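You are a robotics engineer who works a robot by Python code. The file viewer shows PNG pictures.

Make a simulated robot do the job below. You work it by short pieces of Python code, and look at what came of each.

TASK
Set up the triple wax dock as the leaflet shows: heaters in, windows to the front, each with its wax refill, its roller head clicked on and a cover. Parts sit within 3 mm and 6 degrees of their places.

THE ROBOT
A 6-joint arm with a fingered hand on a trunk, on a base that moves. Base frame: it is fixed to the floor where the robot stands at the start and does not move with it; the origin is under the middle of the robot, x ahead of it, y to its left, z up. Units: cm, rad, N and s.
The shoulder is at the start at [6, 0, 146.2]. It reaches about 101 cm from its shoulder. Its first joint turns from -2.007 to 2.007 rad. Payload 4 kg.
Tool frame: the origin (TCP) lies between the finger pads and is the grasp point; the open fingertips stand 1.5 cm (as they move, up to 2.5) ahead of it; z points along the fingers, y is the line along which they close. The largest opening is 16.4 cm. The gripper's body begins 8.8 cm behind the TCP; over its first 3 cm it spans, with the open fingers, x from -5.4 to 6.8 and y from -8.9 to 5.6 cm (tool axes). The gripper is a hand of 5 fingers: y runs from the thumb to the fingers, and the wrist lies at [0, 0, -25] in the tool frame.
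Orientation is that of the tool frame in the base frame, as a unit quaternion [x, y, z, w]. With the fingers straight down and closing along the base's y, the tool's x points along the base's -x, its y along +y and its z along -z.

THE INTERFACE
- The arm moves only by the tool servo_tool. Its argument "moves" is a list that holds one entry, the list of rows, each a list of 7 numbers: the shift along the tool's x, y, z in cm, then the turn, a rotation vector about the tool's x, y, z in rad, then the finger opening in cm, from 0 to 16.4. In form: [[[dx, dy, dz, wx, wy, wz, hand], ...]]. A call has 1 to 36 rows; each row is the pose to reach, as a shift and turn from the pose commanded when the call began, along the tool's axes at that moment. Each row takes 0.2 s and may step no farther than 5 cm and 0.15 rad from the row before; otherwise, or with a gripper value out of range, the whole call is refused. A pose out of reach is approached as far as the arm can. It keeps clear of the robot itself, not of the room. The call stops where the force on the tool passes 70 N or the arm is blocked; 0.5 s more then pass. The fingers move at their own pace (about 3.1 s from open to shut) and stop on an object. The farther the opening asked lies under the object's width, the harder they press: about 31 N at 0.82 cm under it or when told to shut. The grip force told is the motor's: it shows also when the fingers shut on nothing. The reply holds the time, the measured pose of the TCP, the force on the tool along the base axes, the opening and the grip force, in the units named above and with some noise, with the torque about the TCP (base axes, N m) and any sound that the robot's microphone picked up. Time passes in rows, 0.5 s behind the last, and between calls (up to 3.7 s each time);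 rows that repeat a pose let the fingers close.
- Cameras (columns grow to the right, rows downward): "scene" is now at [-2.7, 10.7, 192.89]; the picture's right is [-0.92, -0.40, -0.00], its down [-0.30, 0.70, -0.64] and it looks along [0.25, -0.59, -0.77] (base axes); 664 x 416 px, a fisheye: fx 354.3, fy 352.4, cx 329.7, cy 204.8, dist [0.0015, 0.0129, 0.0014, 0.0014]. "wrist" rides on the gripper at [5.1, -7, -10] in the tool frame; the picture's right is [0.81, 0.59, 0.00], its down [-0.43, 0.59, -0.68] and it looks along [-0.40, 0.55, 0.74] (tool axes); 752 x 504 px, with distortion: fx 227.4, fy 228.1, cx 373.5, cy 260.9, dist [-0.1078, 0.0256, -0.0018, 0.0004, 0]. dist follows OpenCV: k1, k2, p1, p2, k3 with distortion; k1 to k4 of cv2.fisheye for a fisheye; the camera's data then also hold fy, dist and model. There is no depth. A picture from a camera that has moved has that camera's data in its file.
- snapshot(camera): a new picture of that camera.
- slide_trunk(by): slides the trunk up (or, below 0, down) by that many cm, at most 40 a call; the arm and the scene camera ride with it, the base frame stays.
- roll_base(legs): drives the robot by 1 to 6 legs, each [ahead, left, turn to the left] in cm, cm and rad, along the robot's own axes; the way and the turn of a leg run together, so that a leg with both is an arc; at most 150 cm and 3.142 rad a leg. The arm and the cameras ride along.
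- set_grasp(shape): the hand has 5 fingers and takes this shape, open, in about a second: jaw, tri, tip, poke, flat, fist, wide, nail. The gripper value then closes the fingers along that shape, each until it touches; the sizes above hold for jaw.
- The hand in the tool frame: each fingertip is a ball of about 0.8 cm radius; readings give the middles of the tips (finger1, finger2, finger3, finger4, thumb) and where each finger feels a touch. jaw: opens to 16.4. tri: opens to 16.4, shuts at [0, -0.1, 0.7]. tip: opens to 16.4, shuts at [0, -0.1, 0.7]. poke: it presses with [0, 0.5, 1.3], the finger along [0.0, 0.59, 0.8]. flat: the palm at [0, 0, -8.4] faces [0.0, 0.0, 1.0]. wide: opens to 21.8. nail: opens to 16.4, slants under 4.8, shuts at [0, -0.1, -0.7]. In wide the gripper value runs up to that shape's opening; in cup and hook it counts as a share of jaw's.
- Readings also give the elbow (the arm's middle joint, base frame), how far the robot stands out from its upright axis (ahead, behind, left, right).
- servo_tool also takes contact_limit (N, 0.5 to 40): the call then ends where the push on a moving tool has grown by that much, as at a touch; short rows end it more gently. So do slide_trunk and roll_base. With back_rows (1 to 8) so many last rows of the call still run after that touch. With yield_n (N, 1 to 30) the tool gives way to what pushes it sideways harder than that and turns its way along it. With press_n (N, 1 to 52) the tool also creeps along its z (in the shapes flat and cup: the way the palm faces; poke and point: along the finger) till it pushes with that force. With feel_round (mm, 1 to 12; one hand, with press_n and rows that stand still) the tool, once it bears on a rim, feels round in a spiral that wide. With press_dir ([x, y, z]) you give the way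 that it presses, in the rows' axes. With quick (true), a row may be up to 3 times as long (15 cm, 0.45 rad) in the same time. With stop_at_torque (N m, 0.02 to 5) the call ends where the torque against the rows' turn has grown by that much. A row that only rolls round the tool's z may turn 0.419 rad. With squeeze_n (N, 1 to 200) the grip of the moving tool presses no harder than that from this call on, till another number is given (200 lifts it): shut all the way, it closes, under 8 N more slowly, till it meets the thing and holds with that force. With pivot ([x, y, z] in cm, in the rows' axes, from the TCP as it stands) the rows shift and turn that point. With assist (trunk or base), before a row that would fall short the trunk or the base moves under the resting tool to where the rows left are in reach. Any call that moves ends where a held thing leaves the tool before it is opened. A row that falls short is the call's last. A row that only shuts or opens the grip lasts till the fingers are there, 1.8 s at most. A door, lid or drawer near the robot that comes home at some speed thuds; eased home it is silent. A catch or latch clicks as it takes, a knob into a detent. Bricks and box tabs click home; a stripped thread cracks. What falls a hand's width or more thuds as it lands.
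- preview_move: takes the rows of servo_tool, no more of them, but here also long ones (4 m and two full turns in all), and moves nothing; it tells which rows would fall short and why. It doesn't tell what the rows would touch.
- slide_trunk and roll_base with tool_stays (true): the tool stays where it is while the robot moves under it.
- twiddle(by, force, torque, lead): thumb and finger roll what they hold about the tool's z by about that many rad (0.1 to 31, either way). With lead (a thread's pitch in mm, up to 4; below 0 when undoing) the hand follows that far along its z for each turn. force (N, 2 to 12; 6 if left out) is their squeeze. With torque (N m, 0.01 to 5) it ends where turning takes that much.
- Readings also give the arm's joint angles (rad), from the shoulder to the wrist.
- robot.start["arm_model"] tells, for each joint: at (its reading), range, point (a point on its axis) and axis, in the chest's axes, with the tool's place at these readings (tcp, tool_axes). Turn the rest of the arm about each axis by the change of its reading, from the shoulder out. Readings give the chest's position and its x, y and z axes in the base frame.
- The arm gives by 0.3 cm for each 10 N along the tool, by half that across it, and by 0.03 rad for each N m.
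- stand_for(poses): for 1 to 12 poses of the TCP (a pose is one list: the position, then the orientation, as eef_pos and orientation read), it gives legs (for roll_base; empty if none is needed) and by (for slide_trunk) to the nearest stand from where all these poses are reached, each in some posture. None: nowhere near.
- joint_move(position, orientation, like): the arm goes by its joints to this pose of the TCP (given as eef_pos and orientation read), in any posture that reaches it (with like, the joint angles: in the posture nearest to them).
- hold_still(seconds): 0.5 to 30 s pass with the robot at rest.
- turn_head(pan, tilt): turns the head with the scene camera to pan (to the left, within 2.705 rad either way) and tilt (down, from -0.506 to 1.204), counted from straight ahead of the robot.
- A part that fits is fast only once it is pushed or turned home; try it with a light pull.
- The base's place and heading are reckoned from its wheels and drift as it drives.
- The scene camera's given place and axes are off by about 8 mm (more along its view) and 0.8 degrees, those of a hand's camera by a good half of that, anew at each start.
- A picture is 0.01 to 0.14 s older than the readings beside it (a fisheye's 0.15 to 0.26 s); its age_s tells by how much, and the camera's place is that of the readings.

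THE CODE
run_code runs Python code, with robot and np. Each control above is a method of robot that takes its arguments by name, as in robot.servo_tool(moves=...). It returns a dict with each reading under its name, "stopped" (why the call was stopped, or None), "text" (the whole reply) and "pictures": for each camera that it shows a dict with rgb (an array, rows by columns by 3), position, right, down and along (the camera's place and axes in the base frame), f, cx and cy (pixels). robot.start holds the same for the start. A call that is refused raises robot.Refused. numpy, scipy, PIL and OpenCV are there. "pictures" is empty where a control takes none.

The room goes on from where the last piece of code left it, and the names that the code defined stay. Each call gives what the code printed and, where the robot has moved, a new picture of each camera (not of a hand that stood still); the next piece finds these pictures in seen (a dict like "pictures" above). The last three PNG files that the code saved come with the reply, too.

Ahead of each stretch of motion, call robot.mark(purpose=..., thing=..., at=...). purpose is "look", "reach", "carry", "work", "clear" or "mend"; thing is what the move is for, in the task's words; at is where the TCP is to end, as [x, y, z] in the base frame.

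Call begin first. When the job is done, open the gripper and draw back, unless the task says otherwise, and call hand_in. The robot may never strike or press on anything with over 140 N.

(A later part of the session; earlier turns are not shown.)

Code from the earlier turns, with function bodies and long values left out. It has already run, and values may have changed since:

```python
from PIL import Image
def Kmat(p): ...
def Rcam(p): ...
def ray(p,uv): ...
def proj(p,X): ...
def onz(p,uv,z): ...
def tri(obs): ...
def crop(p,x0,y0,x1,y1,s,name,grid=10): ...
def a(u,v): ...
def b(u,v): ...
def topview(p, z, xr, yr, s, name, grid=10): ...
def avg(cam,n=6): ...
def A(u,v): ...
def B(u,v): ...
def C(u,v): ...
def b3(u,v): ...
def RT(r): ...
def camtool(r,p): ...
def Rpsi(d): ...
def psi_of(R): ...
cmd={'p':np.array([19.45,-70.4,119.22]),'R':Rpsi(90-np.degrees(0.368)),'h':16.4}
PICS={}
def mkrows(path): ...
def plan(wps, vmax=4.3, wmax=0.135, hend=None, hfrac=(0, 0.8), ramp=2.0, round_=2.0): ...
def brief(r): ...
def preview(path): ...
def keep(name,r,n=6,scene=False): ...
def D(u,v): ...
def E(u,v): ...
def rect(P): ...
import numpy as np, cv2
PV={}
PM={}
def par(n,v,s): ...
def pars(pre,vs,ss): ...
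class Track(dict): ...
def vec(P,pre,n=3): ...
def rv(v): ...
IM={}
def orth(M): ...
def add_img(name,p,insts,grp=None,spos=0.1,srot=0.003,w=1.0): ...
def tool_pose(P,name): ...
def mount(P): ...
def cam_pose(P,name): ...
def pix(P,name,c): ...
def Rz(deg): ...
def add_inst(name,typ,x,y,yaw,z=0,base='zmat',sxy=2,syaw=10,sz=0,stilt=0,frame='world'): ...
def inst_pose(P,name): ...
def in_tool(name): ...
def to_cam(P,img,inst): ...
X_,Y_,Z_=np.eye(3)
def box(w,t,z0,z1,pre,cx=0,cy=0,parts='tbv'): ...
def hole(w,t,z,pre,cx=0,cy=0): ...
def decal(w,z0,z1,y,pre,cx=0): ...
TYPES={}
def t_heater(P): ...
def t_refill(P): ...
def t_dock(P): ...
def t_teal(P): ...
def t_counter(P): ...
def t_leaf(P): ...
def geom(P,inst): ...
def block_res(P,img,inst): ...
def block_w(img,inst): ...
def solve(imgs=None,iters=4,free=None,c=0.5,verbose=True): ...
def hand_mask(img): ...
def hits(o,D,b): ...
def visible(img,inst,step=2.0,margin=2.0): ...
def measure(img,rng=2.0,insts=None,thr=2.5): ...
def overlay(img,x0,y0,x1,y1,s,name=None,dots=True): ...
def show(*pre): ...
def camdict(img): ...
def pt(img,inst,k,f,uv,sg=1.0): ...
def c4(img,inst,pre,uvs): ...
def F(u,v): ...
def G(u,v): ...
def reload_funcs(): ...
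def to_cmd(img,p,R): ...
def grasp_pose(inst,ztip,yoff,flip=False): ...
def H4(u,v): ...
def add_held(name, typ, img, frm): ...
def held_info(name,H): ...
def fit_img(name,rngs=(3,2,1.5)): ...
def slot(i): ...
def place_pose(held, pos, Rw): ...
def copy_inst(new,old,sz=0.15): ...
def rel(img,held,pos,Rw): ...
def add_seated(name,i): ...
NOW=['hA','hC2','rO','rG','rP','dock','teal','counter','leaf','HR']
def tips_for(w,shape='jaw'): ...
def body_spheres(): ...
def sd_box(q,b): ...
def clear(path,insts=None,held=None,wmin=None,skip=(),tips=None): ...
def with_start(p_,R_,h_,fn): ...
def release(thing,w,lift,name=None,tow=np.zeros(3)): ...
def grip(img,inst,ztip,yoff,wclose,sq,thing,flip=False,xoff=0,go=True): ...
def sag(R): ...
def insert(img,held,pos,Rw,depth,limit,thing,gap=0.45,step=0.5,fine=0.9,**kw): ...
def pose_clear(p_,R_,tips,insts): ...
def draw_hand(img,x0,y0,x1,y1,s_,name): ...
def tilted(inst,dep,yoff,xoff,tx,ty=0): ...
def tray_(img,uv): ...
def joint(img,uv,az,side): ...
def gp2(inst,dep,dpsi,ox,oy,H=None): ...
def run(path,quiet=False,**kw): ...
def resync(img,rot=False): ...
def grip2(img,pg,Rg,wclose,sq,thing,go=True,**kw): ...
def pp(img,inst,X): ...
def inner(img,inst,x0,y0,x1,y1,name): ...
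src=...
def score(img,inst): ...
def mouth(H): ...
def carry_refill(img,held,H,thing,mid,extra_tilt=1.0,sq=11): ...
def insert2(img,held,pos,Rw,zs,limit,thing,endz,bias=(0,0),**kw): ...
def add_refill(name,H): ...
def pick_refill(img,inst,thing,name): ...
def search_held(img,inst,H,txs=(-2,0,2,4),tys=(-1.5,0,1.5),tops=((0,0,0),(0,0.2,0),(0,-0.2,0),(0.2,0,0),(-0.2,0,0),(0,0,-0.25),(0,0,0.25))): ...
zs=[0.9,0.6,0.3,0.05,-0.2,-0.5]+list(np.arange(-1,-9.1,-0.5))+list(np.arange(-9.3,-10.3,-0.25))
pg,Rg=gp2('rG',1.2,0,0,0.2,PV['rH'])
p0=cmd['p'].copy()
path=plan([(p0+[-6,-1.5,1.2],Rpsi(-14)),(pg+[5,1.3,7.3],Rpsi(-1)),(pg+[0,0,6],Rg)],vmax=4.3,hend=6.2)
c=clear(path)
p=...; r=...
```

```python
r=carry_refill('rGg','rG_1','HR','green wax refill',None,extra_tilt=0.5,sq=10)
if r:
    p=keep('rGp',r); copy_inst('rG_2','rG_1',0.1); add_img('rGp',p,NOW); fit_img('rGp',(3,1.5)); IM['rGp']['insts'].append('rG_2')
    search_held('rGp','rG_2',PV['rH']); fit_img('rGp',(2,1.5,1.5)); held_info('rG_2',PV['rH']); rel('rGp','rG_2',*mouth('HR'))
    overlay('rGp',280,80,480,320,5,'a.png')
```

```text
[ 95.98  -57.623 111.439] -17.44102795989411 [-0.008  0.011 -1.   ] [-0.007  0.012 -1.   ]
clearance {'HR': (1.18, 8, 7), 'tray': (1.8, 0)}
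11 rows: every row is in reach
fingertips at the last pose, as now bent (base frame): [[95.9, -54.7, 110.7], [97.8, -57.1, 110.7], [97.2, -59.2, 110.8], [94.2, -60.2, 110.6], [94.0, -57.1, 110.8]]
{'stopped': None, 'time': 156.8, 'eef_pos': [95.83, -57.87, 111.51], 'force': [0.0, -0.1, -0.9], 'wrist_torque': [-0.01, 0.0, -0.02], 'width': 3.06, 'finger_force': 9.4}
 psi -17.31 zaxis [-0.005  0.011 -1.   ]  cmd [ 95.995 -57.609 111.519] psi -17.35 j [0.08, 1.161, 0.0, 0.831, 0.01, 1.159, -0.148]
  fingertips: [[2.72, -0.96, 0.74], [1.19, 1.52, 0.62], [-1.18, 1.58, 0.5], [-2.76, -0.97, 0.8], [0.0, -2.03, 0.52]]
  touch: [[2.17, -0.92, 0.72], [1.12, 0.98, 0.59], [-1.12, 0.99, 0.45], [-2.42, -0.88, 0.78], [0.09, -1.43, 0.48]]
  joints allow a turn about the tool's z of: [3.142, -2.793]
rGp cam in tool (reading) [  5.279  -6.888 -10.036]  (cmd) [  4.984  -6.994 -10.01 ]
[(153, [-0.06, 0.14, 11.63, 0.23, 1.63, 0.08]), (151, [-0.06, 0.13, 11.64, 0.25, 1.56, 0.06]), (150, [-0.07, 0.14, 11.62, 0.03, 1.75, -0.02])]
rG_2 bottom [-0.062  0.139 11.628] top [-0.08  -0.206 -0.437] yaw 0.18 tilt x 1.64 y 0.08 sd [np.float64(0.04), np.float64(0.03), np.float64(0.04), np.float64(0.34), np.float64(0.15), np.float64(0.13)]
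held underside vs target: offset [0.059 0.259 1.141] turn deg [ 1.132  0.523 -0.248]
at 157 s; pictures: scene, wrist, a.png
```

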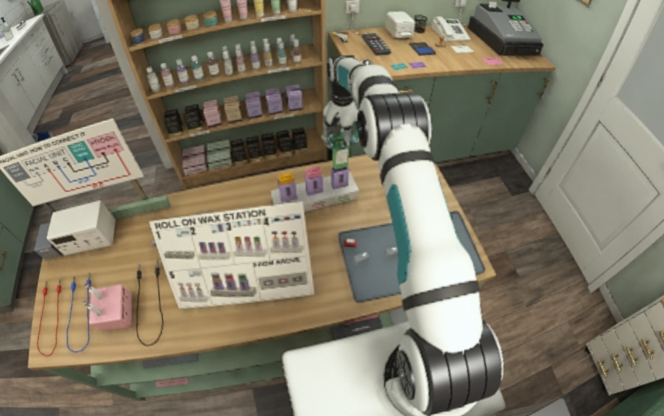

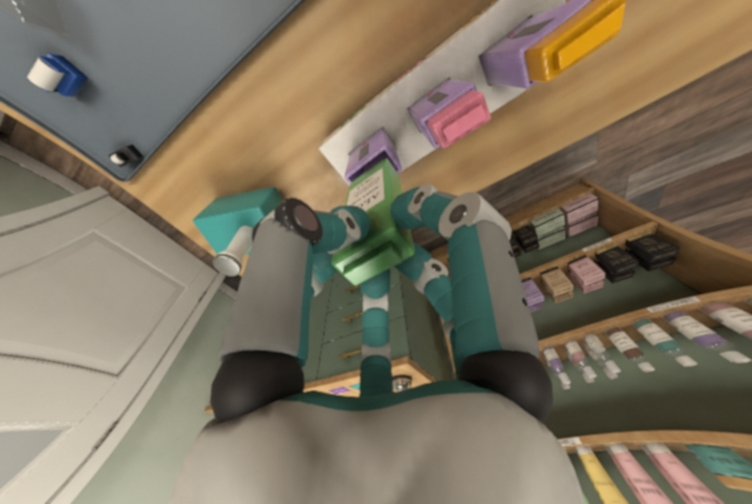

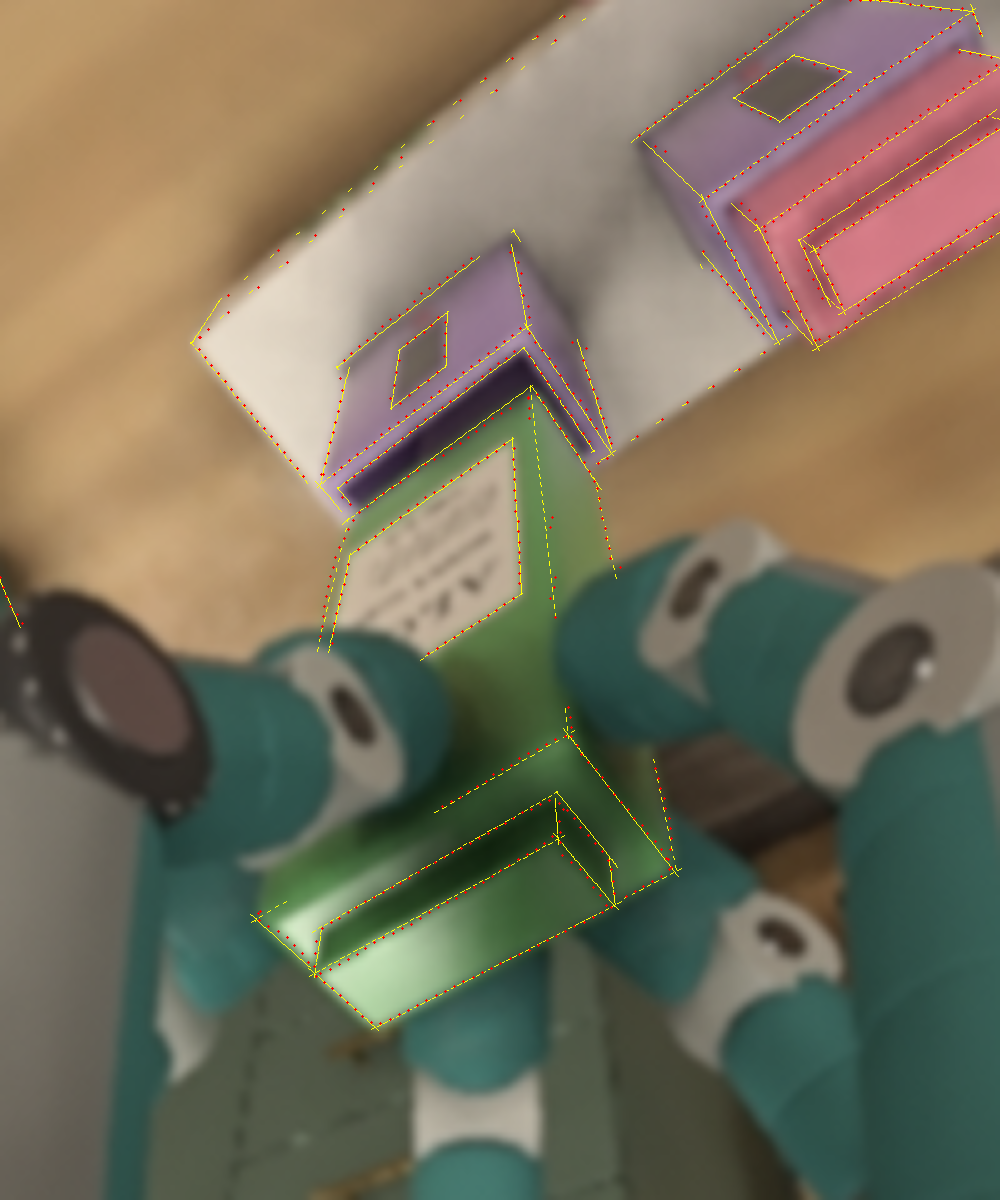

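```python
zs=[0.9,0.6,0.3,0.05,-0.2,-0.5]+list(np.arange(-1,-9.1,-0.5))+list(np.arange(-9.3,-10.35,-0.25))
r=insert2('rGp','rG_2',*mouth('HR'),zs,4,'green wax refill',-9.7); p=keep('rGs',r)
copy_inst('rG_3','rG_2',0.08); add_img('rGs',p,NOW+['rG_3']); IM['rGs']['tight']={('HR','rG_3')}
fit_img('rGs'); held_info('rG_3',PV['rH']); rel('rGs','rG_3',*mouth('HR'));
```

```text
28 rows: every row is in reach
fingertips at the last pose, as now bent (base frame): [[95.8, -54.6, 99.3], [97.7, -56.9, 99.3], [97.1, -59.0, 99.4], [94.2, -59.9, 99.2], [94.0, -56.9, 99.5]]
{'stopped': "stopped in row 27: the force on the tool changed by as much as was asked; the commanded pose now lies on the row's line, as far along as the tool got", 'time': 162.7, 'eef_pos': [95.98, -57.5, 100.74], 'force': [-0.5, -1.7, -0.8], 'wrist_torque': [-0.02, -0.04, 0.0], 'width': 3.05, 'finger_force': 10.0}
 psi -17.41 zaxis [-0.034  0.005 -0.999]  cmd [ 95.98 -57.5  100.74] psi -17.11 j [0.07, 1.395, 0.0, 0.667, -0.007, 1.11, -0.131]
  fingertips: [[2.72, -0.96, 0.74], [1.19, 1.52, 0.62], [-1.18, 1.58, 0.5], [-2.76, -0.97, 0.8], [0.0, -2.03, 0.52]]
  touch: [[2.28, -0.89, 0.66], [1.11, 1.02, 0.62], [-1.11, 1.05, 0.5], [-2.44, -0.9, 0.77], [-0.01, -1.5, 0.51]]
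  joints allow a turn about the tool's z of: [3.142, -2.793]
  stopped in row 27: the force on the tool changed by as much as was asked; the commanded pose now lies on the row's line, as far along as the tool got
 sunk by 9.63
rGs cam in tool (reading) [ 4.96  -6.746 -9.835]  (cmd) [ 5.047 -6.688 -9.83 ]
rG_3 bottom [ 0.002 -0.126 11.578] top [-0.049 -0.25  -0.486] yaw 0.23 tilt x 0.59 y 0.24 sd [np.float64(0.13), np.float64(0.23), np.float64(0.05), np.float64(0.47), np.float64(0.97), np.float64(0.55)]
held underside vs target: offset [-0.056 -0.199 -9.693] turn deg [-1.361 -0.004 -0.259]
at 163 s; pictures: scene, wrist
```

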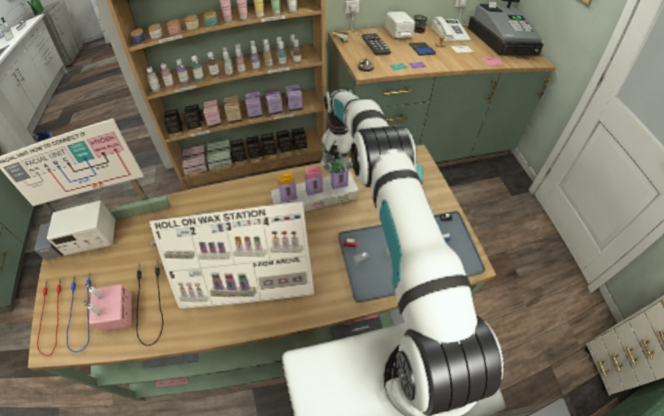

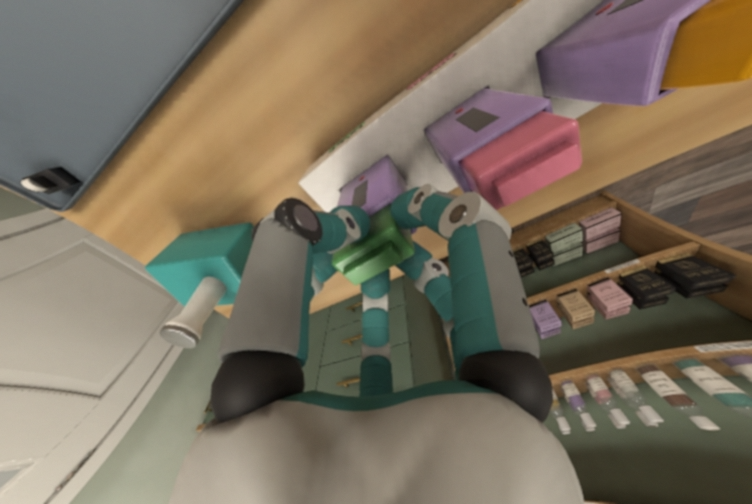

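```python
release('green wax refill',5.8,4.5,'RGr')
add_refill('RR','HR'); NOW.append('RR'); add_img('RGr',PICS['RGr'],NOW); IM['RGr']['tight']={('dock','HR'),('HR','dock'),('HR','RR'),('RR','HR')}
fit_img('RGr'); show('RR.','HR.','rdepth'); resync('RGr')
def montage(X,imgs,name,half_cm=3.5,size=330,cols=4,draw=None):
    tiles=[]
    for im in imgs:
        p=camdict(im); c=(np.array(X)-p['position']); d=np.linalg.norm(c); z=c/d
        if z@p['along']<0.4: continue
        # virtual pinhole camera looking at X, world-up as far as possible
        x=np.cross(z,[0,0,1]); x/=np.linalg.norm(x); y=np.cross(z,x)
        g=np.linspace(-half_cm,half_cm,size); U,V_=np.meshgrid(g,g); P_=np.array(X)+U[...,None]*x+V_[...,None]*y
        uv=proj(p,P_.reshape(-1,3)).astype(np.float32).reshape(size,size,2)
        if not(5<uv[size//2,size//2,0]<p['rgb'].shape[1]-5 and 5<uv[size//2,size//2,1]<p['rgb'].shape[0]-5): continue
        if p['model']!='fisheye' and hand_hides(im,(c@Rcam(p))[None],0)[0]: continue
        t=np.ascontiguousarray(cv2.remap(p['rgb'],uv[...,0],uv[...,1],cv2.INTER_CUBIC))
        if draw:
            for inst in draw:
                Ro,to=inst_pose(PV,inst); co=Ro.T@(p['position']-to)
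                for k,(A_,B_,n1,n2) in geom(PV,inst)[0].items():
                    v=co-(A_+B_)/2
                    if max(v@n1,v@n2)<0: continue
                    q=np.array([A_,B_])@Ro.T+to-p['position']; q=np.c_[q@x,q@y]/(q@z)[:,None]*d
                    q=((q+half_cm)/(2*half_cm)*(size-1)).astype(int); cv2.line(t,tuple(q[0].tolist()),tuple(q[1].tolist()),(255,255,0),1)
        cv2.putText(t,'%s d%.0f el%.0f az%.0f'%(im,d,np.degrees(np.arcsin(-z[2])),np.degrees(np.arctan2(z[1],z[0]))),(4,14),0,0.45,(255,255,0),1); tiles.append((d,t))
    tiles=[t for d,t in sorted(tiles,key=lambda q:q[0])][:cols*3]
    while len(tiles)%cols: tiles.append(np.zeros((size,size,3),np.uint8))
    Image.fromarray(np.vstack([np.hstack(tiles[i:i+cols]) for i in range(0,len(tiles),cols)])).save(name)
cg=camdict('rGg'); H0={n:onz(cg,uv,87.3) for n,uv in(('red',(457,156)),('blue',(140,172)),('black',(166,240)))}; print(H0)
W_=[i for i in IM if IM[i]['cam']=='w']
montage(H0['red'],W_,'a.png');montage(H0['blue'],W_,'b.png');montage(H0['black'],W_,'c.png')
```

```text
{'stopped': None, 'time': 165.4, 'eef_pos': [95.91, -57.6, 105.44], 'force': [-0.7, 0.0, 0.2], 'wrist_torque': [-0.02, 0.01, 0.01], 'width': 5.86, 'finger_force': 0.0}
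 psi -17.41 zaxis [-0.033  0.008 -0.999]  cmd [ 95.98 -57.5  105.24] psi -17.11 j [0.072, 1.29, 0.0, 0.747, -0.007, 1.134, -0.133]
  fingertips: [[3.57, -1.13, 0.75], [2.03, 3.09, 0.72], [-2.2, 3.01, 0.71], [-3.61, -1.1, 0.6], [-0.01, -3.68, 0.62]]
  joints allow a turn about the tool's z of: [3.142, -2.793]
RGr cam in tool (reading) [ 5.228 -6.919 -9.793]  (cmd) [  5.172  -6.9   -10.004]
RR.0=-0.005(0.05) RR.1=-0.024(0.05) RR.2=-0.004(0.03) RR.3=0.163(0.51) RR.4=0.027(0.23) RR.5=-0.057(0.23)
HR.0=-0.022(0.02) HR.1=0.014(0.02) HR.2=-0.002(0.01) HR.3=0.725(0.17) HR.4=-0.032(0.11) HR.5=0.019(0.10)
rdepth=9.703(0.03)
{'red': array([ 76.224, -47.775,  87.3  ]), 'blue': array([ 59.709, -73.371,  87.3  ]), 'black': array([ 65.16 , -80.056,  87.3  ])}
at 165 s; pictures: scene, wrist, a.png, b.png, c.png
```

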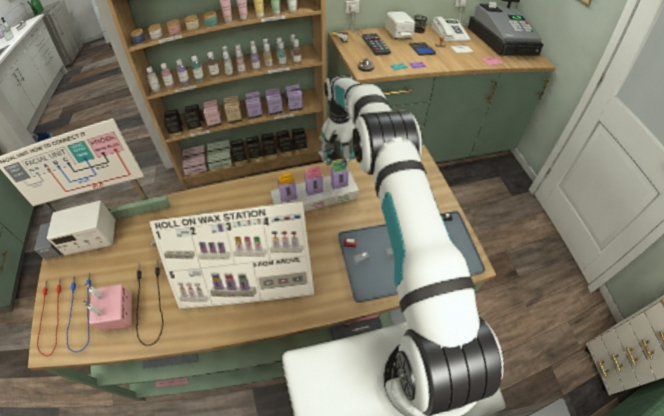

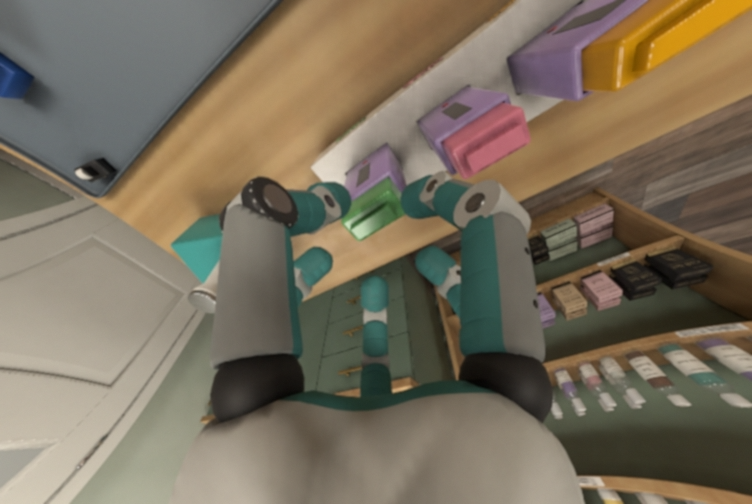

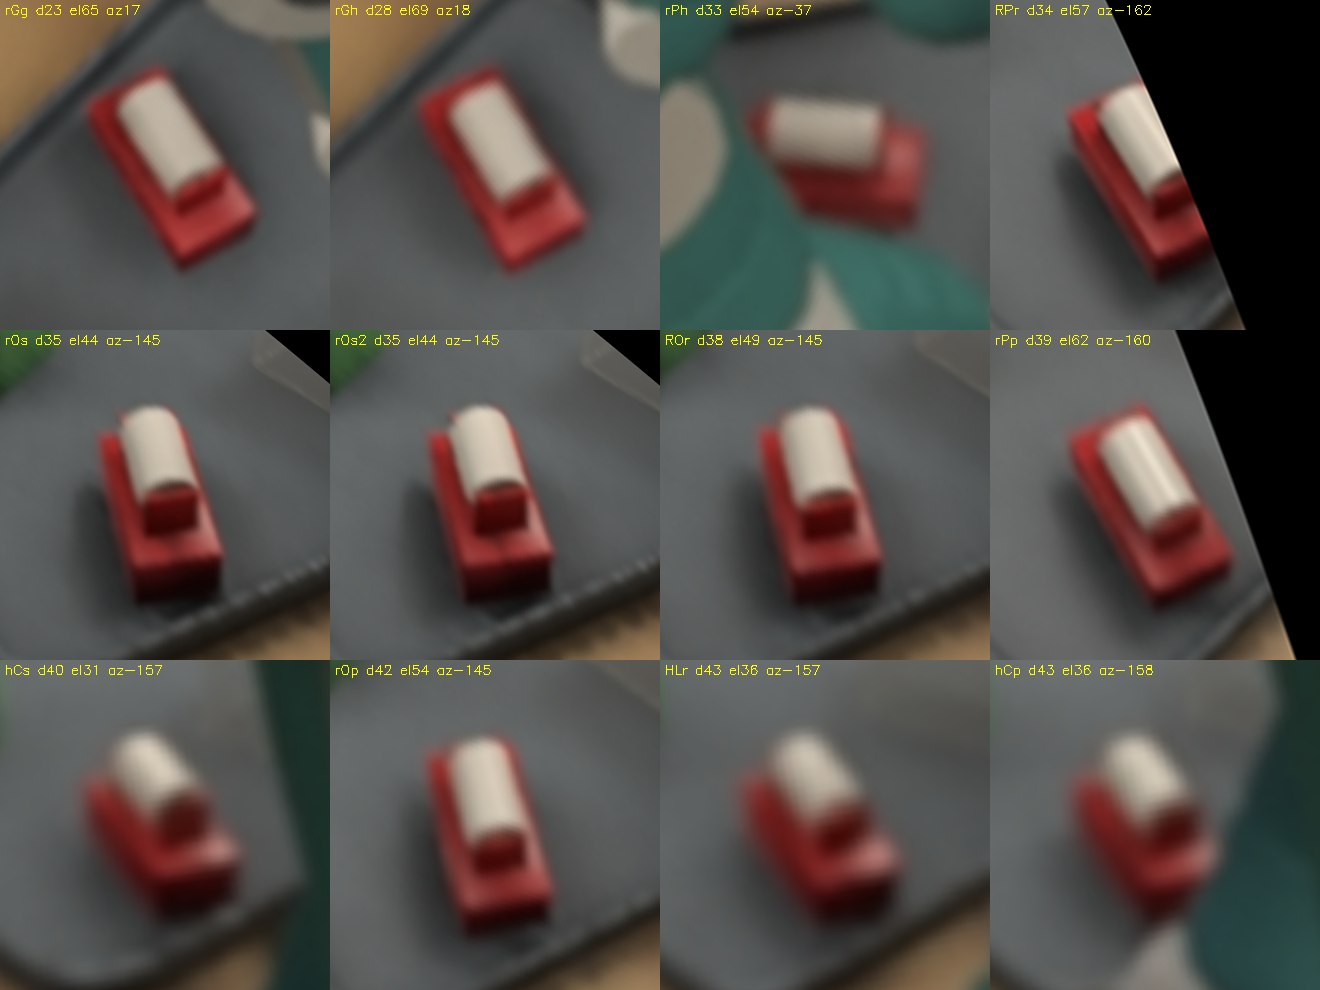

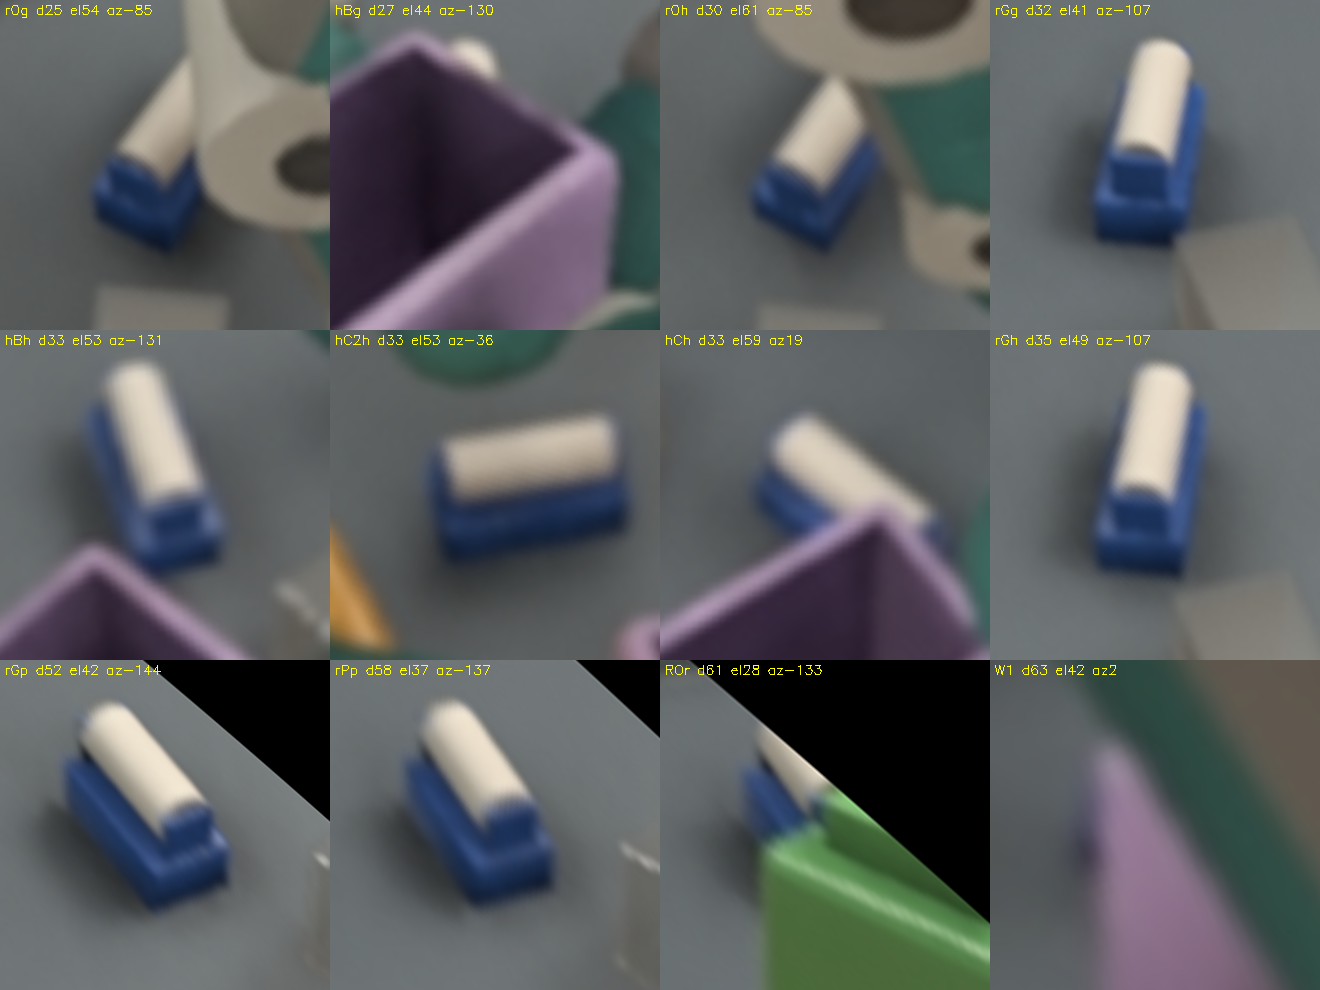

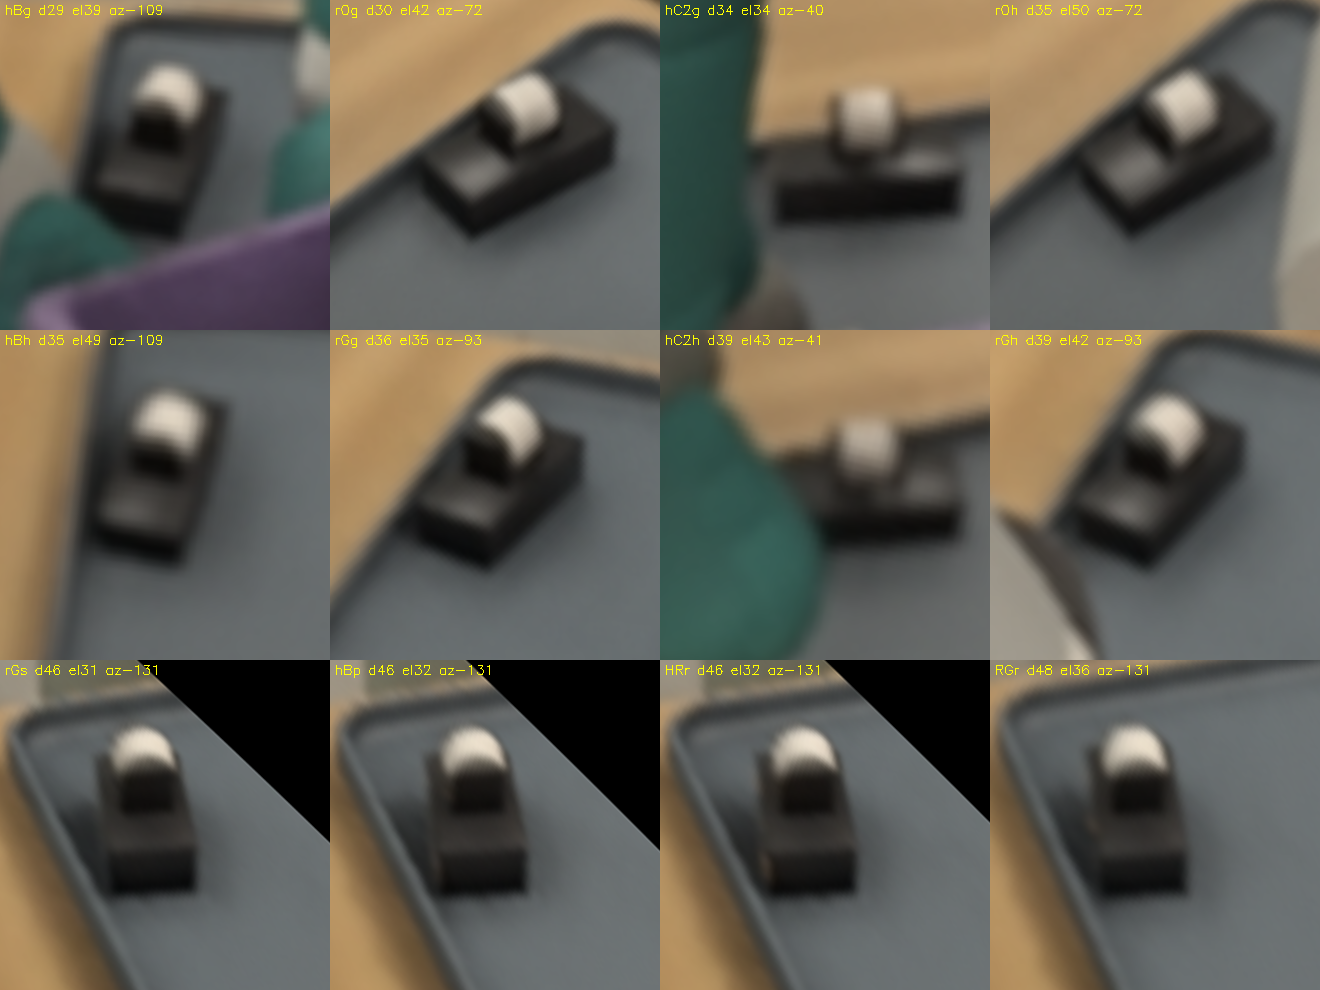

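```python
src=src.replace("for k,(A,B,n1,n2) in E.items():\n        if (inst,k)","for k,e_ in E.items():\n        A,B,n1,n2=e_[:4]\n        if (inst,k)")
src=src.replace("OFF[k]=off; rho=PV['rho_'+INST[inst]['typ']];","if len(e_)>4 and min(a1,a2)>0: continue\n        OFF[k]=off; rho=PV[e_[4]] if len(e_)>4 else PV['rho_'+INST[inst]['typ']];")
src=src.replace("+rho*v[4] for k,v in o.items()","+(P[E[k][4]] if len(E[k])>4 else rho)*v[4] for k,v in o.items()")
src=src.replace("if j==inst: ok&=~hits(oj,","if j==inst and len(e_)>4: pass\n            elif j==inst: ok&=~hits(oj,")
reload_funcs()
def mk_head(Lname):
    def f(P):
        W,T,H=P['kW'],P['kT'],P['kH']; L_=P[Lname]; R_=P['kR']; zc=P['kZ']
        E=box(W,T,0,H,'')
        for n,sy_,sz in(('a',-1,1),('b',1,1),('c',-1,-1),('d',1,-1)):
            E['r'+n]=(np.array([-L_/2,sy_*R_,zc+sz*R_]),np.array([L_/2,sy_*R_,zc+sz*R_]),Y_*sy_,Z_*sz,'kR')
        for n,sx in(('l',-1),('r',1)):   # ends of the roller's crown
            E['e'+n]=(np.array([sx*L_/2,-R_*.5,zc+R_*.93]),np.array([sx*L_/2,R_*.5,zc+R_*.93]),Z_,Z_)
        return E,[(0,0,W,T,0,H),(0,0,L_+0.5,1.9*R_,H,zc+R_*0.85)]
    return f
for n,L_ in(('B',3.3),('R',2.3),('K',1.0)): par('kL'+n,L_,.4); TYPES['head'+n]=mk_head('kL'+n); par('rho_head'+n,0.08,0.03)
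for k,v,s_ in(('kW',4.1,.3),('kT',1.9,.3),('kH',1.15,.3),('kR',0.62,.15),('kZ',1.9,.3)): par(k,v,s_)
add_inst('kRed','headR',76.2,-47.8,-40);add_inst('kBlue','headB',59.7,-73.4,-25);add_inst('kBlack','headK',65.2,-80.05,-36)
def t_tray(P):
    E={}; W,D,h,w=P['yW'],P['yD'],P['yH'],P['yw']
    for k,e in box(W,D,0,h,'',parts='t').items():
        A_,B_=e[0]+(e[1]-e[0])*0.06,e[1]+(e[0]-e[1])*0.06; E[k]=(A_,B_,e[2],e[3])
    return E,[]
montage(H0['red'],W_,None) if False else None
def mont_draw(inst):
    R,t=inst_pose(PV,inst); return t+[0,0,1]
HEADS=['kRed','kBlue','kBlack']
def usable(inst,maxd=50):
    out=[]
    for im in IM:
        if IM[im]['cam']!='w' or im in('W0','W1'): continue
        R,t=to_cam(PV,im,inst)
        if t[2]>0 and np.linalg.norm(t)<maxd and np.hypot(*t[:2])<1.7*t[2]: out.append(im)
    return out
def fit_small(inst,imgs,rngs=(3,2,1.5),extra=lambda k:False):
    for im in imgs:
        if inst not in IM[im]['insts']: IM[im]['insts'].append(inst)
    for rng in rngs:
        for im in imgs: measure(im,rng,[inst])
        solve(imgs,2,free=lambda k:k.startswith(inst+'.') or extra(k),verbose=False)
for h in HEADS:
    ims=usable(h); fit_small(h,ims); print(h,ims)
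for it in range(2):
    for h in HEADS:
        for im in usable(h): measure(im,1.5,[h])
    solve(iters=2,free=lambda k:k[0]=='k' or k.startswith('rho_head'))
show('k')
import inspect
def montage(X,imgs,name,half_cm=3.5,size=330,cols=4,draw=None,rows=3):
    tiles=[]
    for im in imgs:
        p=camdict(im); c=(np.array(X)-p['position']); d=np.linalg.norm(c); z=c/d
        if z@p['along']<0.4: continue
        x=np.cross(z,[0,0,1]); x/=np.linalg.norm(x); y=np.cross(z,x)
        g=np.linspace(-half_cm,half_cm,size); U,V_=np.meshgrid(g,g); P_=np.array(X)+U[...,None]*x+V_[...,None]*y
        uv=proj(p,P_.reshape(-1,3)).astype(np.float32).reshape(size,size,2)
        if not(5<uv[size//2,size//2,0]<p['rgb'].shape[1]-5 and 5<uv[size//2,size//2,1]<p['rgb'].shape[0]-5): continue
        if p['model']!='fisheye' and hand_hides(im,(c@Rcam(p))[None],0)[0]: continue
        t=np.ascontiguousarray(cv2.remap(p['rgb'],uv[...,0],uv[...,1],cv2.INTER_CUBIC))
        for inst in draw or []:
            Ro,to=inst_pose(PV,inst); co=Ro.T@(p['position']-to)
            for k,e in geom(PV,inst)[0].items():
                A_,B_,n1,n2=e[:4]; v=co-(A_+B_)/2
                if max(v@n1,v@n2)<0 or len(e)>4: continue
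                q=np.array([A_,B_])@Ro.T+to-p['position']; q=np.c_[q@x,q@y]/(q@z)[:,None]*d
                q=((q+half_cm)/(2*half_cm)*(size-1)).astype(int); cv2.line(t,tuple(q[0].tolist()),tuple(q[1].tolist()),(255,255,0),1)
        cv2.putText(t,'%s d%.0f el%.0f az%.0f'%(im,d,np.degrees(np.arcsin(-z[2])),np.degrees(np.arctan2(z[1],z[0]))),(4,14),0,0.45,(255,255,0),1); tiles.append((d,t))
    tiles=[t for d,t in sorted(tiles,key=lambda q:q[0])][:cols*rows]
    while len(tiles)%cols: tiles.append(np.zeros((size,size,3),np.uint8))
    Image.fromarray(np.vstack([np.hstack(tiles[i:i+cols]) for i in range(0,len(tiles),cols)])).save(name)
for h,n in zip(HEADS,'abc'): montage(mont_draw(h),W_,n+'.png',draw=[h],rows=2)
```

```text
kRed ['hCg', 'hAh', 'hAg', 'hC2h', 'hCp', 'hCs', 'HLr', 'rOp', 'rOs', 'rOs2', 'ROr', 'rPh', 'rPg', 'rPp', 'RPr', 'rGh', 'rGg']
kBlue ['hCh', 'hCg', 'hBh', 'hBg', 'hC2h', 'hC2g', 'rOh', 'rOg', 'rPh', 'rPg', 'rGh', 'rGg']
kBlack ['hCh', 'hCg', 'hBh', 'hBg', 'hBp', 'HRr', 'hC2h', 'hC2g', 'rOh', 'rOg', 'rPg', 'rGh', 'rGg', 'rGs', 'RGr']
n 1709 median |r| 0.39 params 20
n 1710 median |r| 0.40 params 20
kLB=3.427(0.09) kLR=2.189(0.02) kLK=0.872(0.06) kW=4.106(0.02) kT=1.864(0.01) kH=1.175(0.01) kR=0.604(0.00) kZ=1.974(0.01) kRed.0=76.333(0.01) kRed.1=-47.857(0.01) kRed.3=-43.623(0.17) kBlue.0=59.785(0.01) kBlue.1=-73.429(0.02) kBlue.3=-23.793(0.37) kBlack.0=65.363(0.01) kBlack.1=-80.093(0.02) kBlack.3=-35.018(0.49)
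at 165 s; pictures: a.png, b.png, c.png
```

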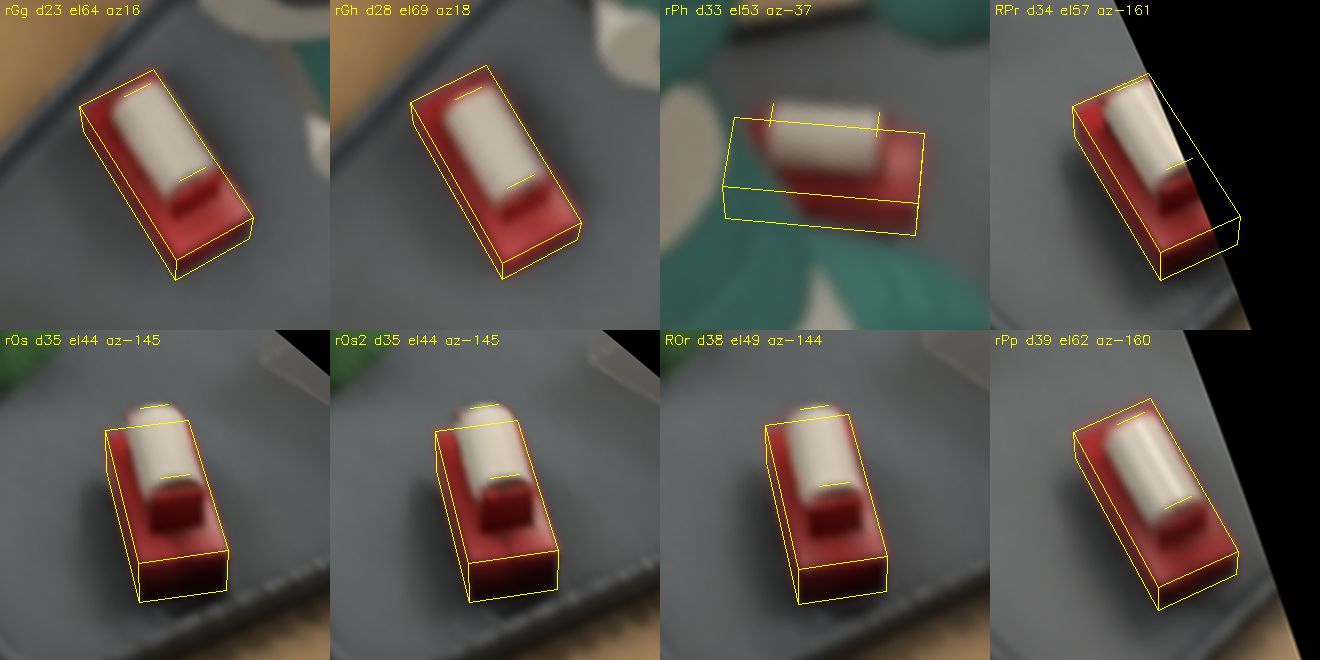

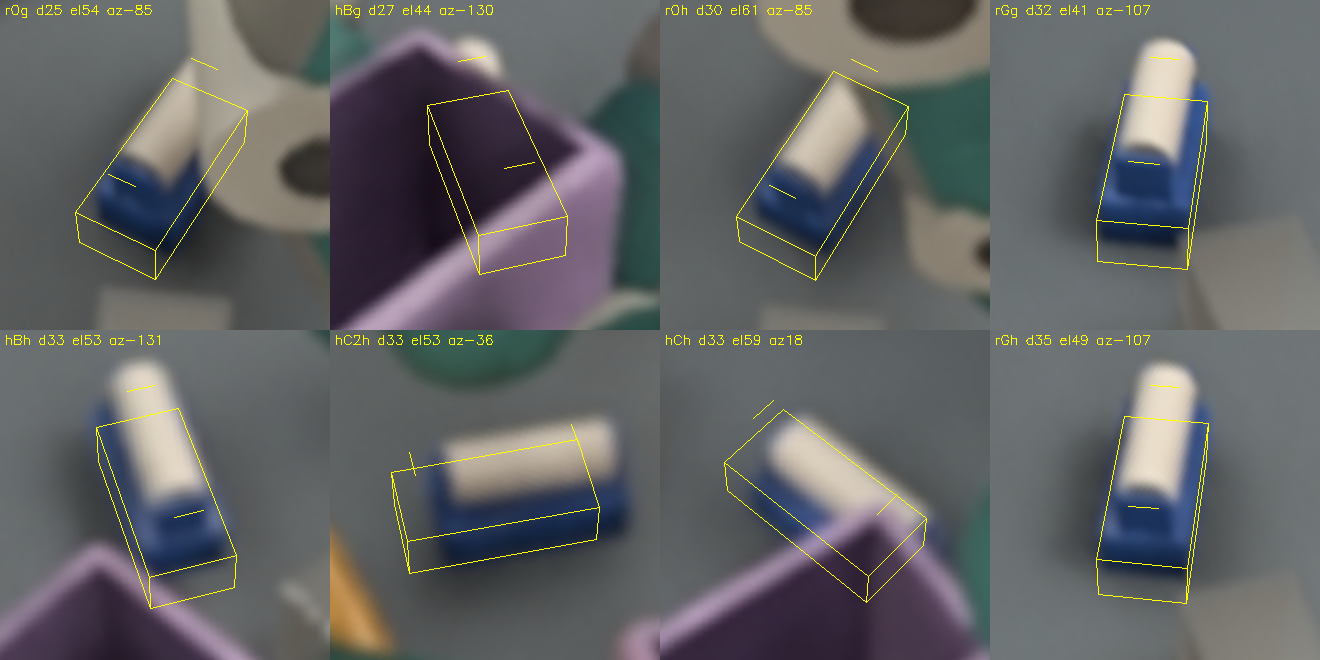

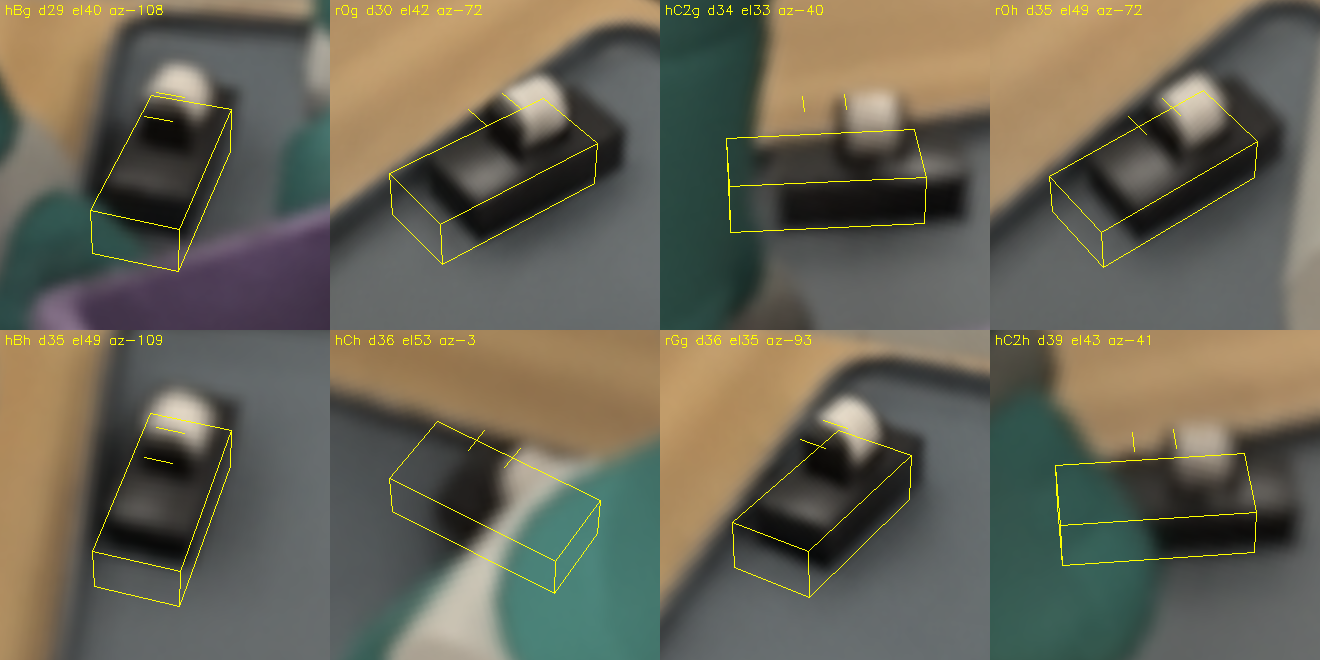

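```python
for h,d in(('kBlue',0.72),('kBlack',1.0)):
    R,t=inst_pose(PV,h); PV[h+'.0']+=R[0,0]*d; PV[h+'.1']+=R[1,0]*d; PM[h+'.0']=PV[h+'.0']; PM[h+'.1']=PV[h+'.1']
PV['kLB']=3.3;PV['kLK']=1.0
for h in HEADS: fit_small(h,usable(h),(2,1.5))
for it in range(2):
    for h in HEADS:
        for im in usable(h): measure(im,1.5,[h])
    solve(iters=2,free=lambda k:k[0]=='k' or k.startswith('rho_head'))
show('k')
montage(mont_draw('kBlue'),W_,'a.png',draw=['kBlue'],rows=1)
montage(mont_draw('kBlack'),W_,'b.png',draw=['kBlack'],rows=2,half_cm=4,size=440,cols=3)
# the back rim seen from above and from both sides
def strip(im,z):
    p=camdict(im); R,t=inst_pose(PV,'kBlack'); g=np.linspace(-5,5,400); U,V_=np.meshgrid(g,-g)
    P_=t+U[...,None]*R[:,0]+V_[...,None]*R[:,1]; P_[...,2]=z
    uv=proj(p,P_.reshape(-1,3)).astype(np.float32).reshape(400,400,2); c=np.ascontiguousarray(cv2.remap(p['rgb'],uv[...,0],uv[...,1],cv2.INTER_CUBIC))
    for i in range(-4,5):
        for j in range(-4,5): cv2.circle(c,(200+40*i,200+40*j),1,(255,255,0),-1)
    cv2.putText(c,'%s z+%.1f'%(im,z-PV['zmat']),(4,14),0,0.5,(255,255,0),1); return c
Image.fromarray(np.vstack([np.hstack([strip(im,PV['zmat']+dz) for im in('rOg','hBh','rGs','RGr')]) for dz in(0,0.3,0.6)])).save('c.png')
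```

```text
n 2033 median |r| 0.39 params 20
n 2038 median |r| 0.38 params 20
kLB=3.345(0.05) kLR=2.188(0.02) kLK=1.031(0.04) kW=4.102(0.02) kT=1.868(0.01) kH=1.152(0.01) kR=0.597(0.00) kZ=1.986(0.01) kRed.0=76.335(0.01) kRed.1=-47.860(0.01) kRed.3=-43.525(0.15) kBlue.0=59.546(0.01) kBlue.1=-73.968(0.01) kBlue.3=-23.805(0.31) kBlack.0=64.916(0.01) kBlack.1=-80.947(0.01) kBlack.3=-35.573(0.23)
at 165 s; pictures: a.png, b.png, c.png
```

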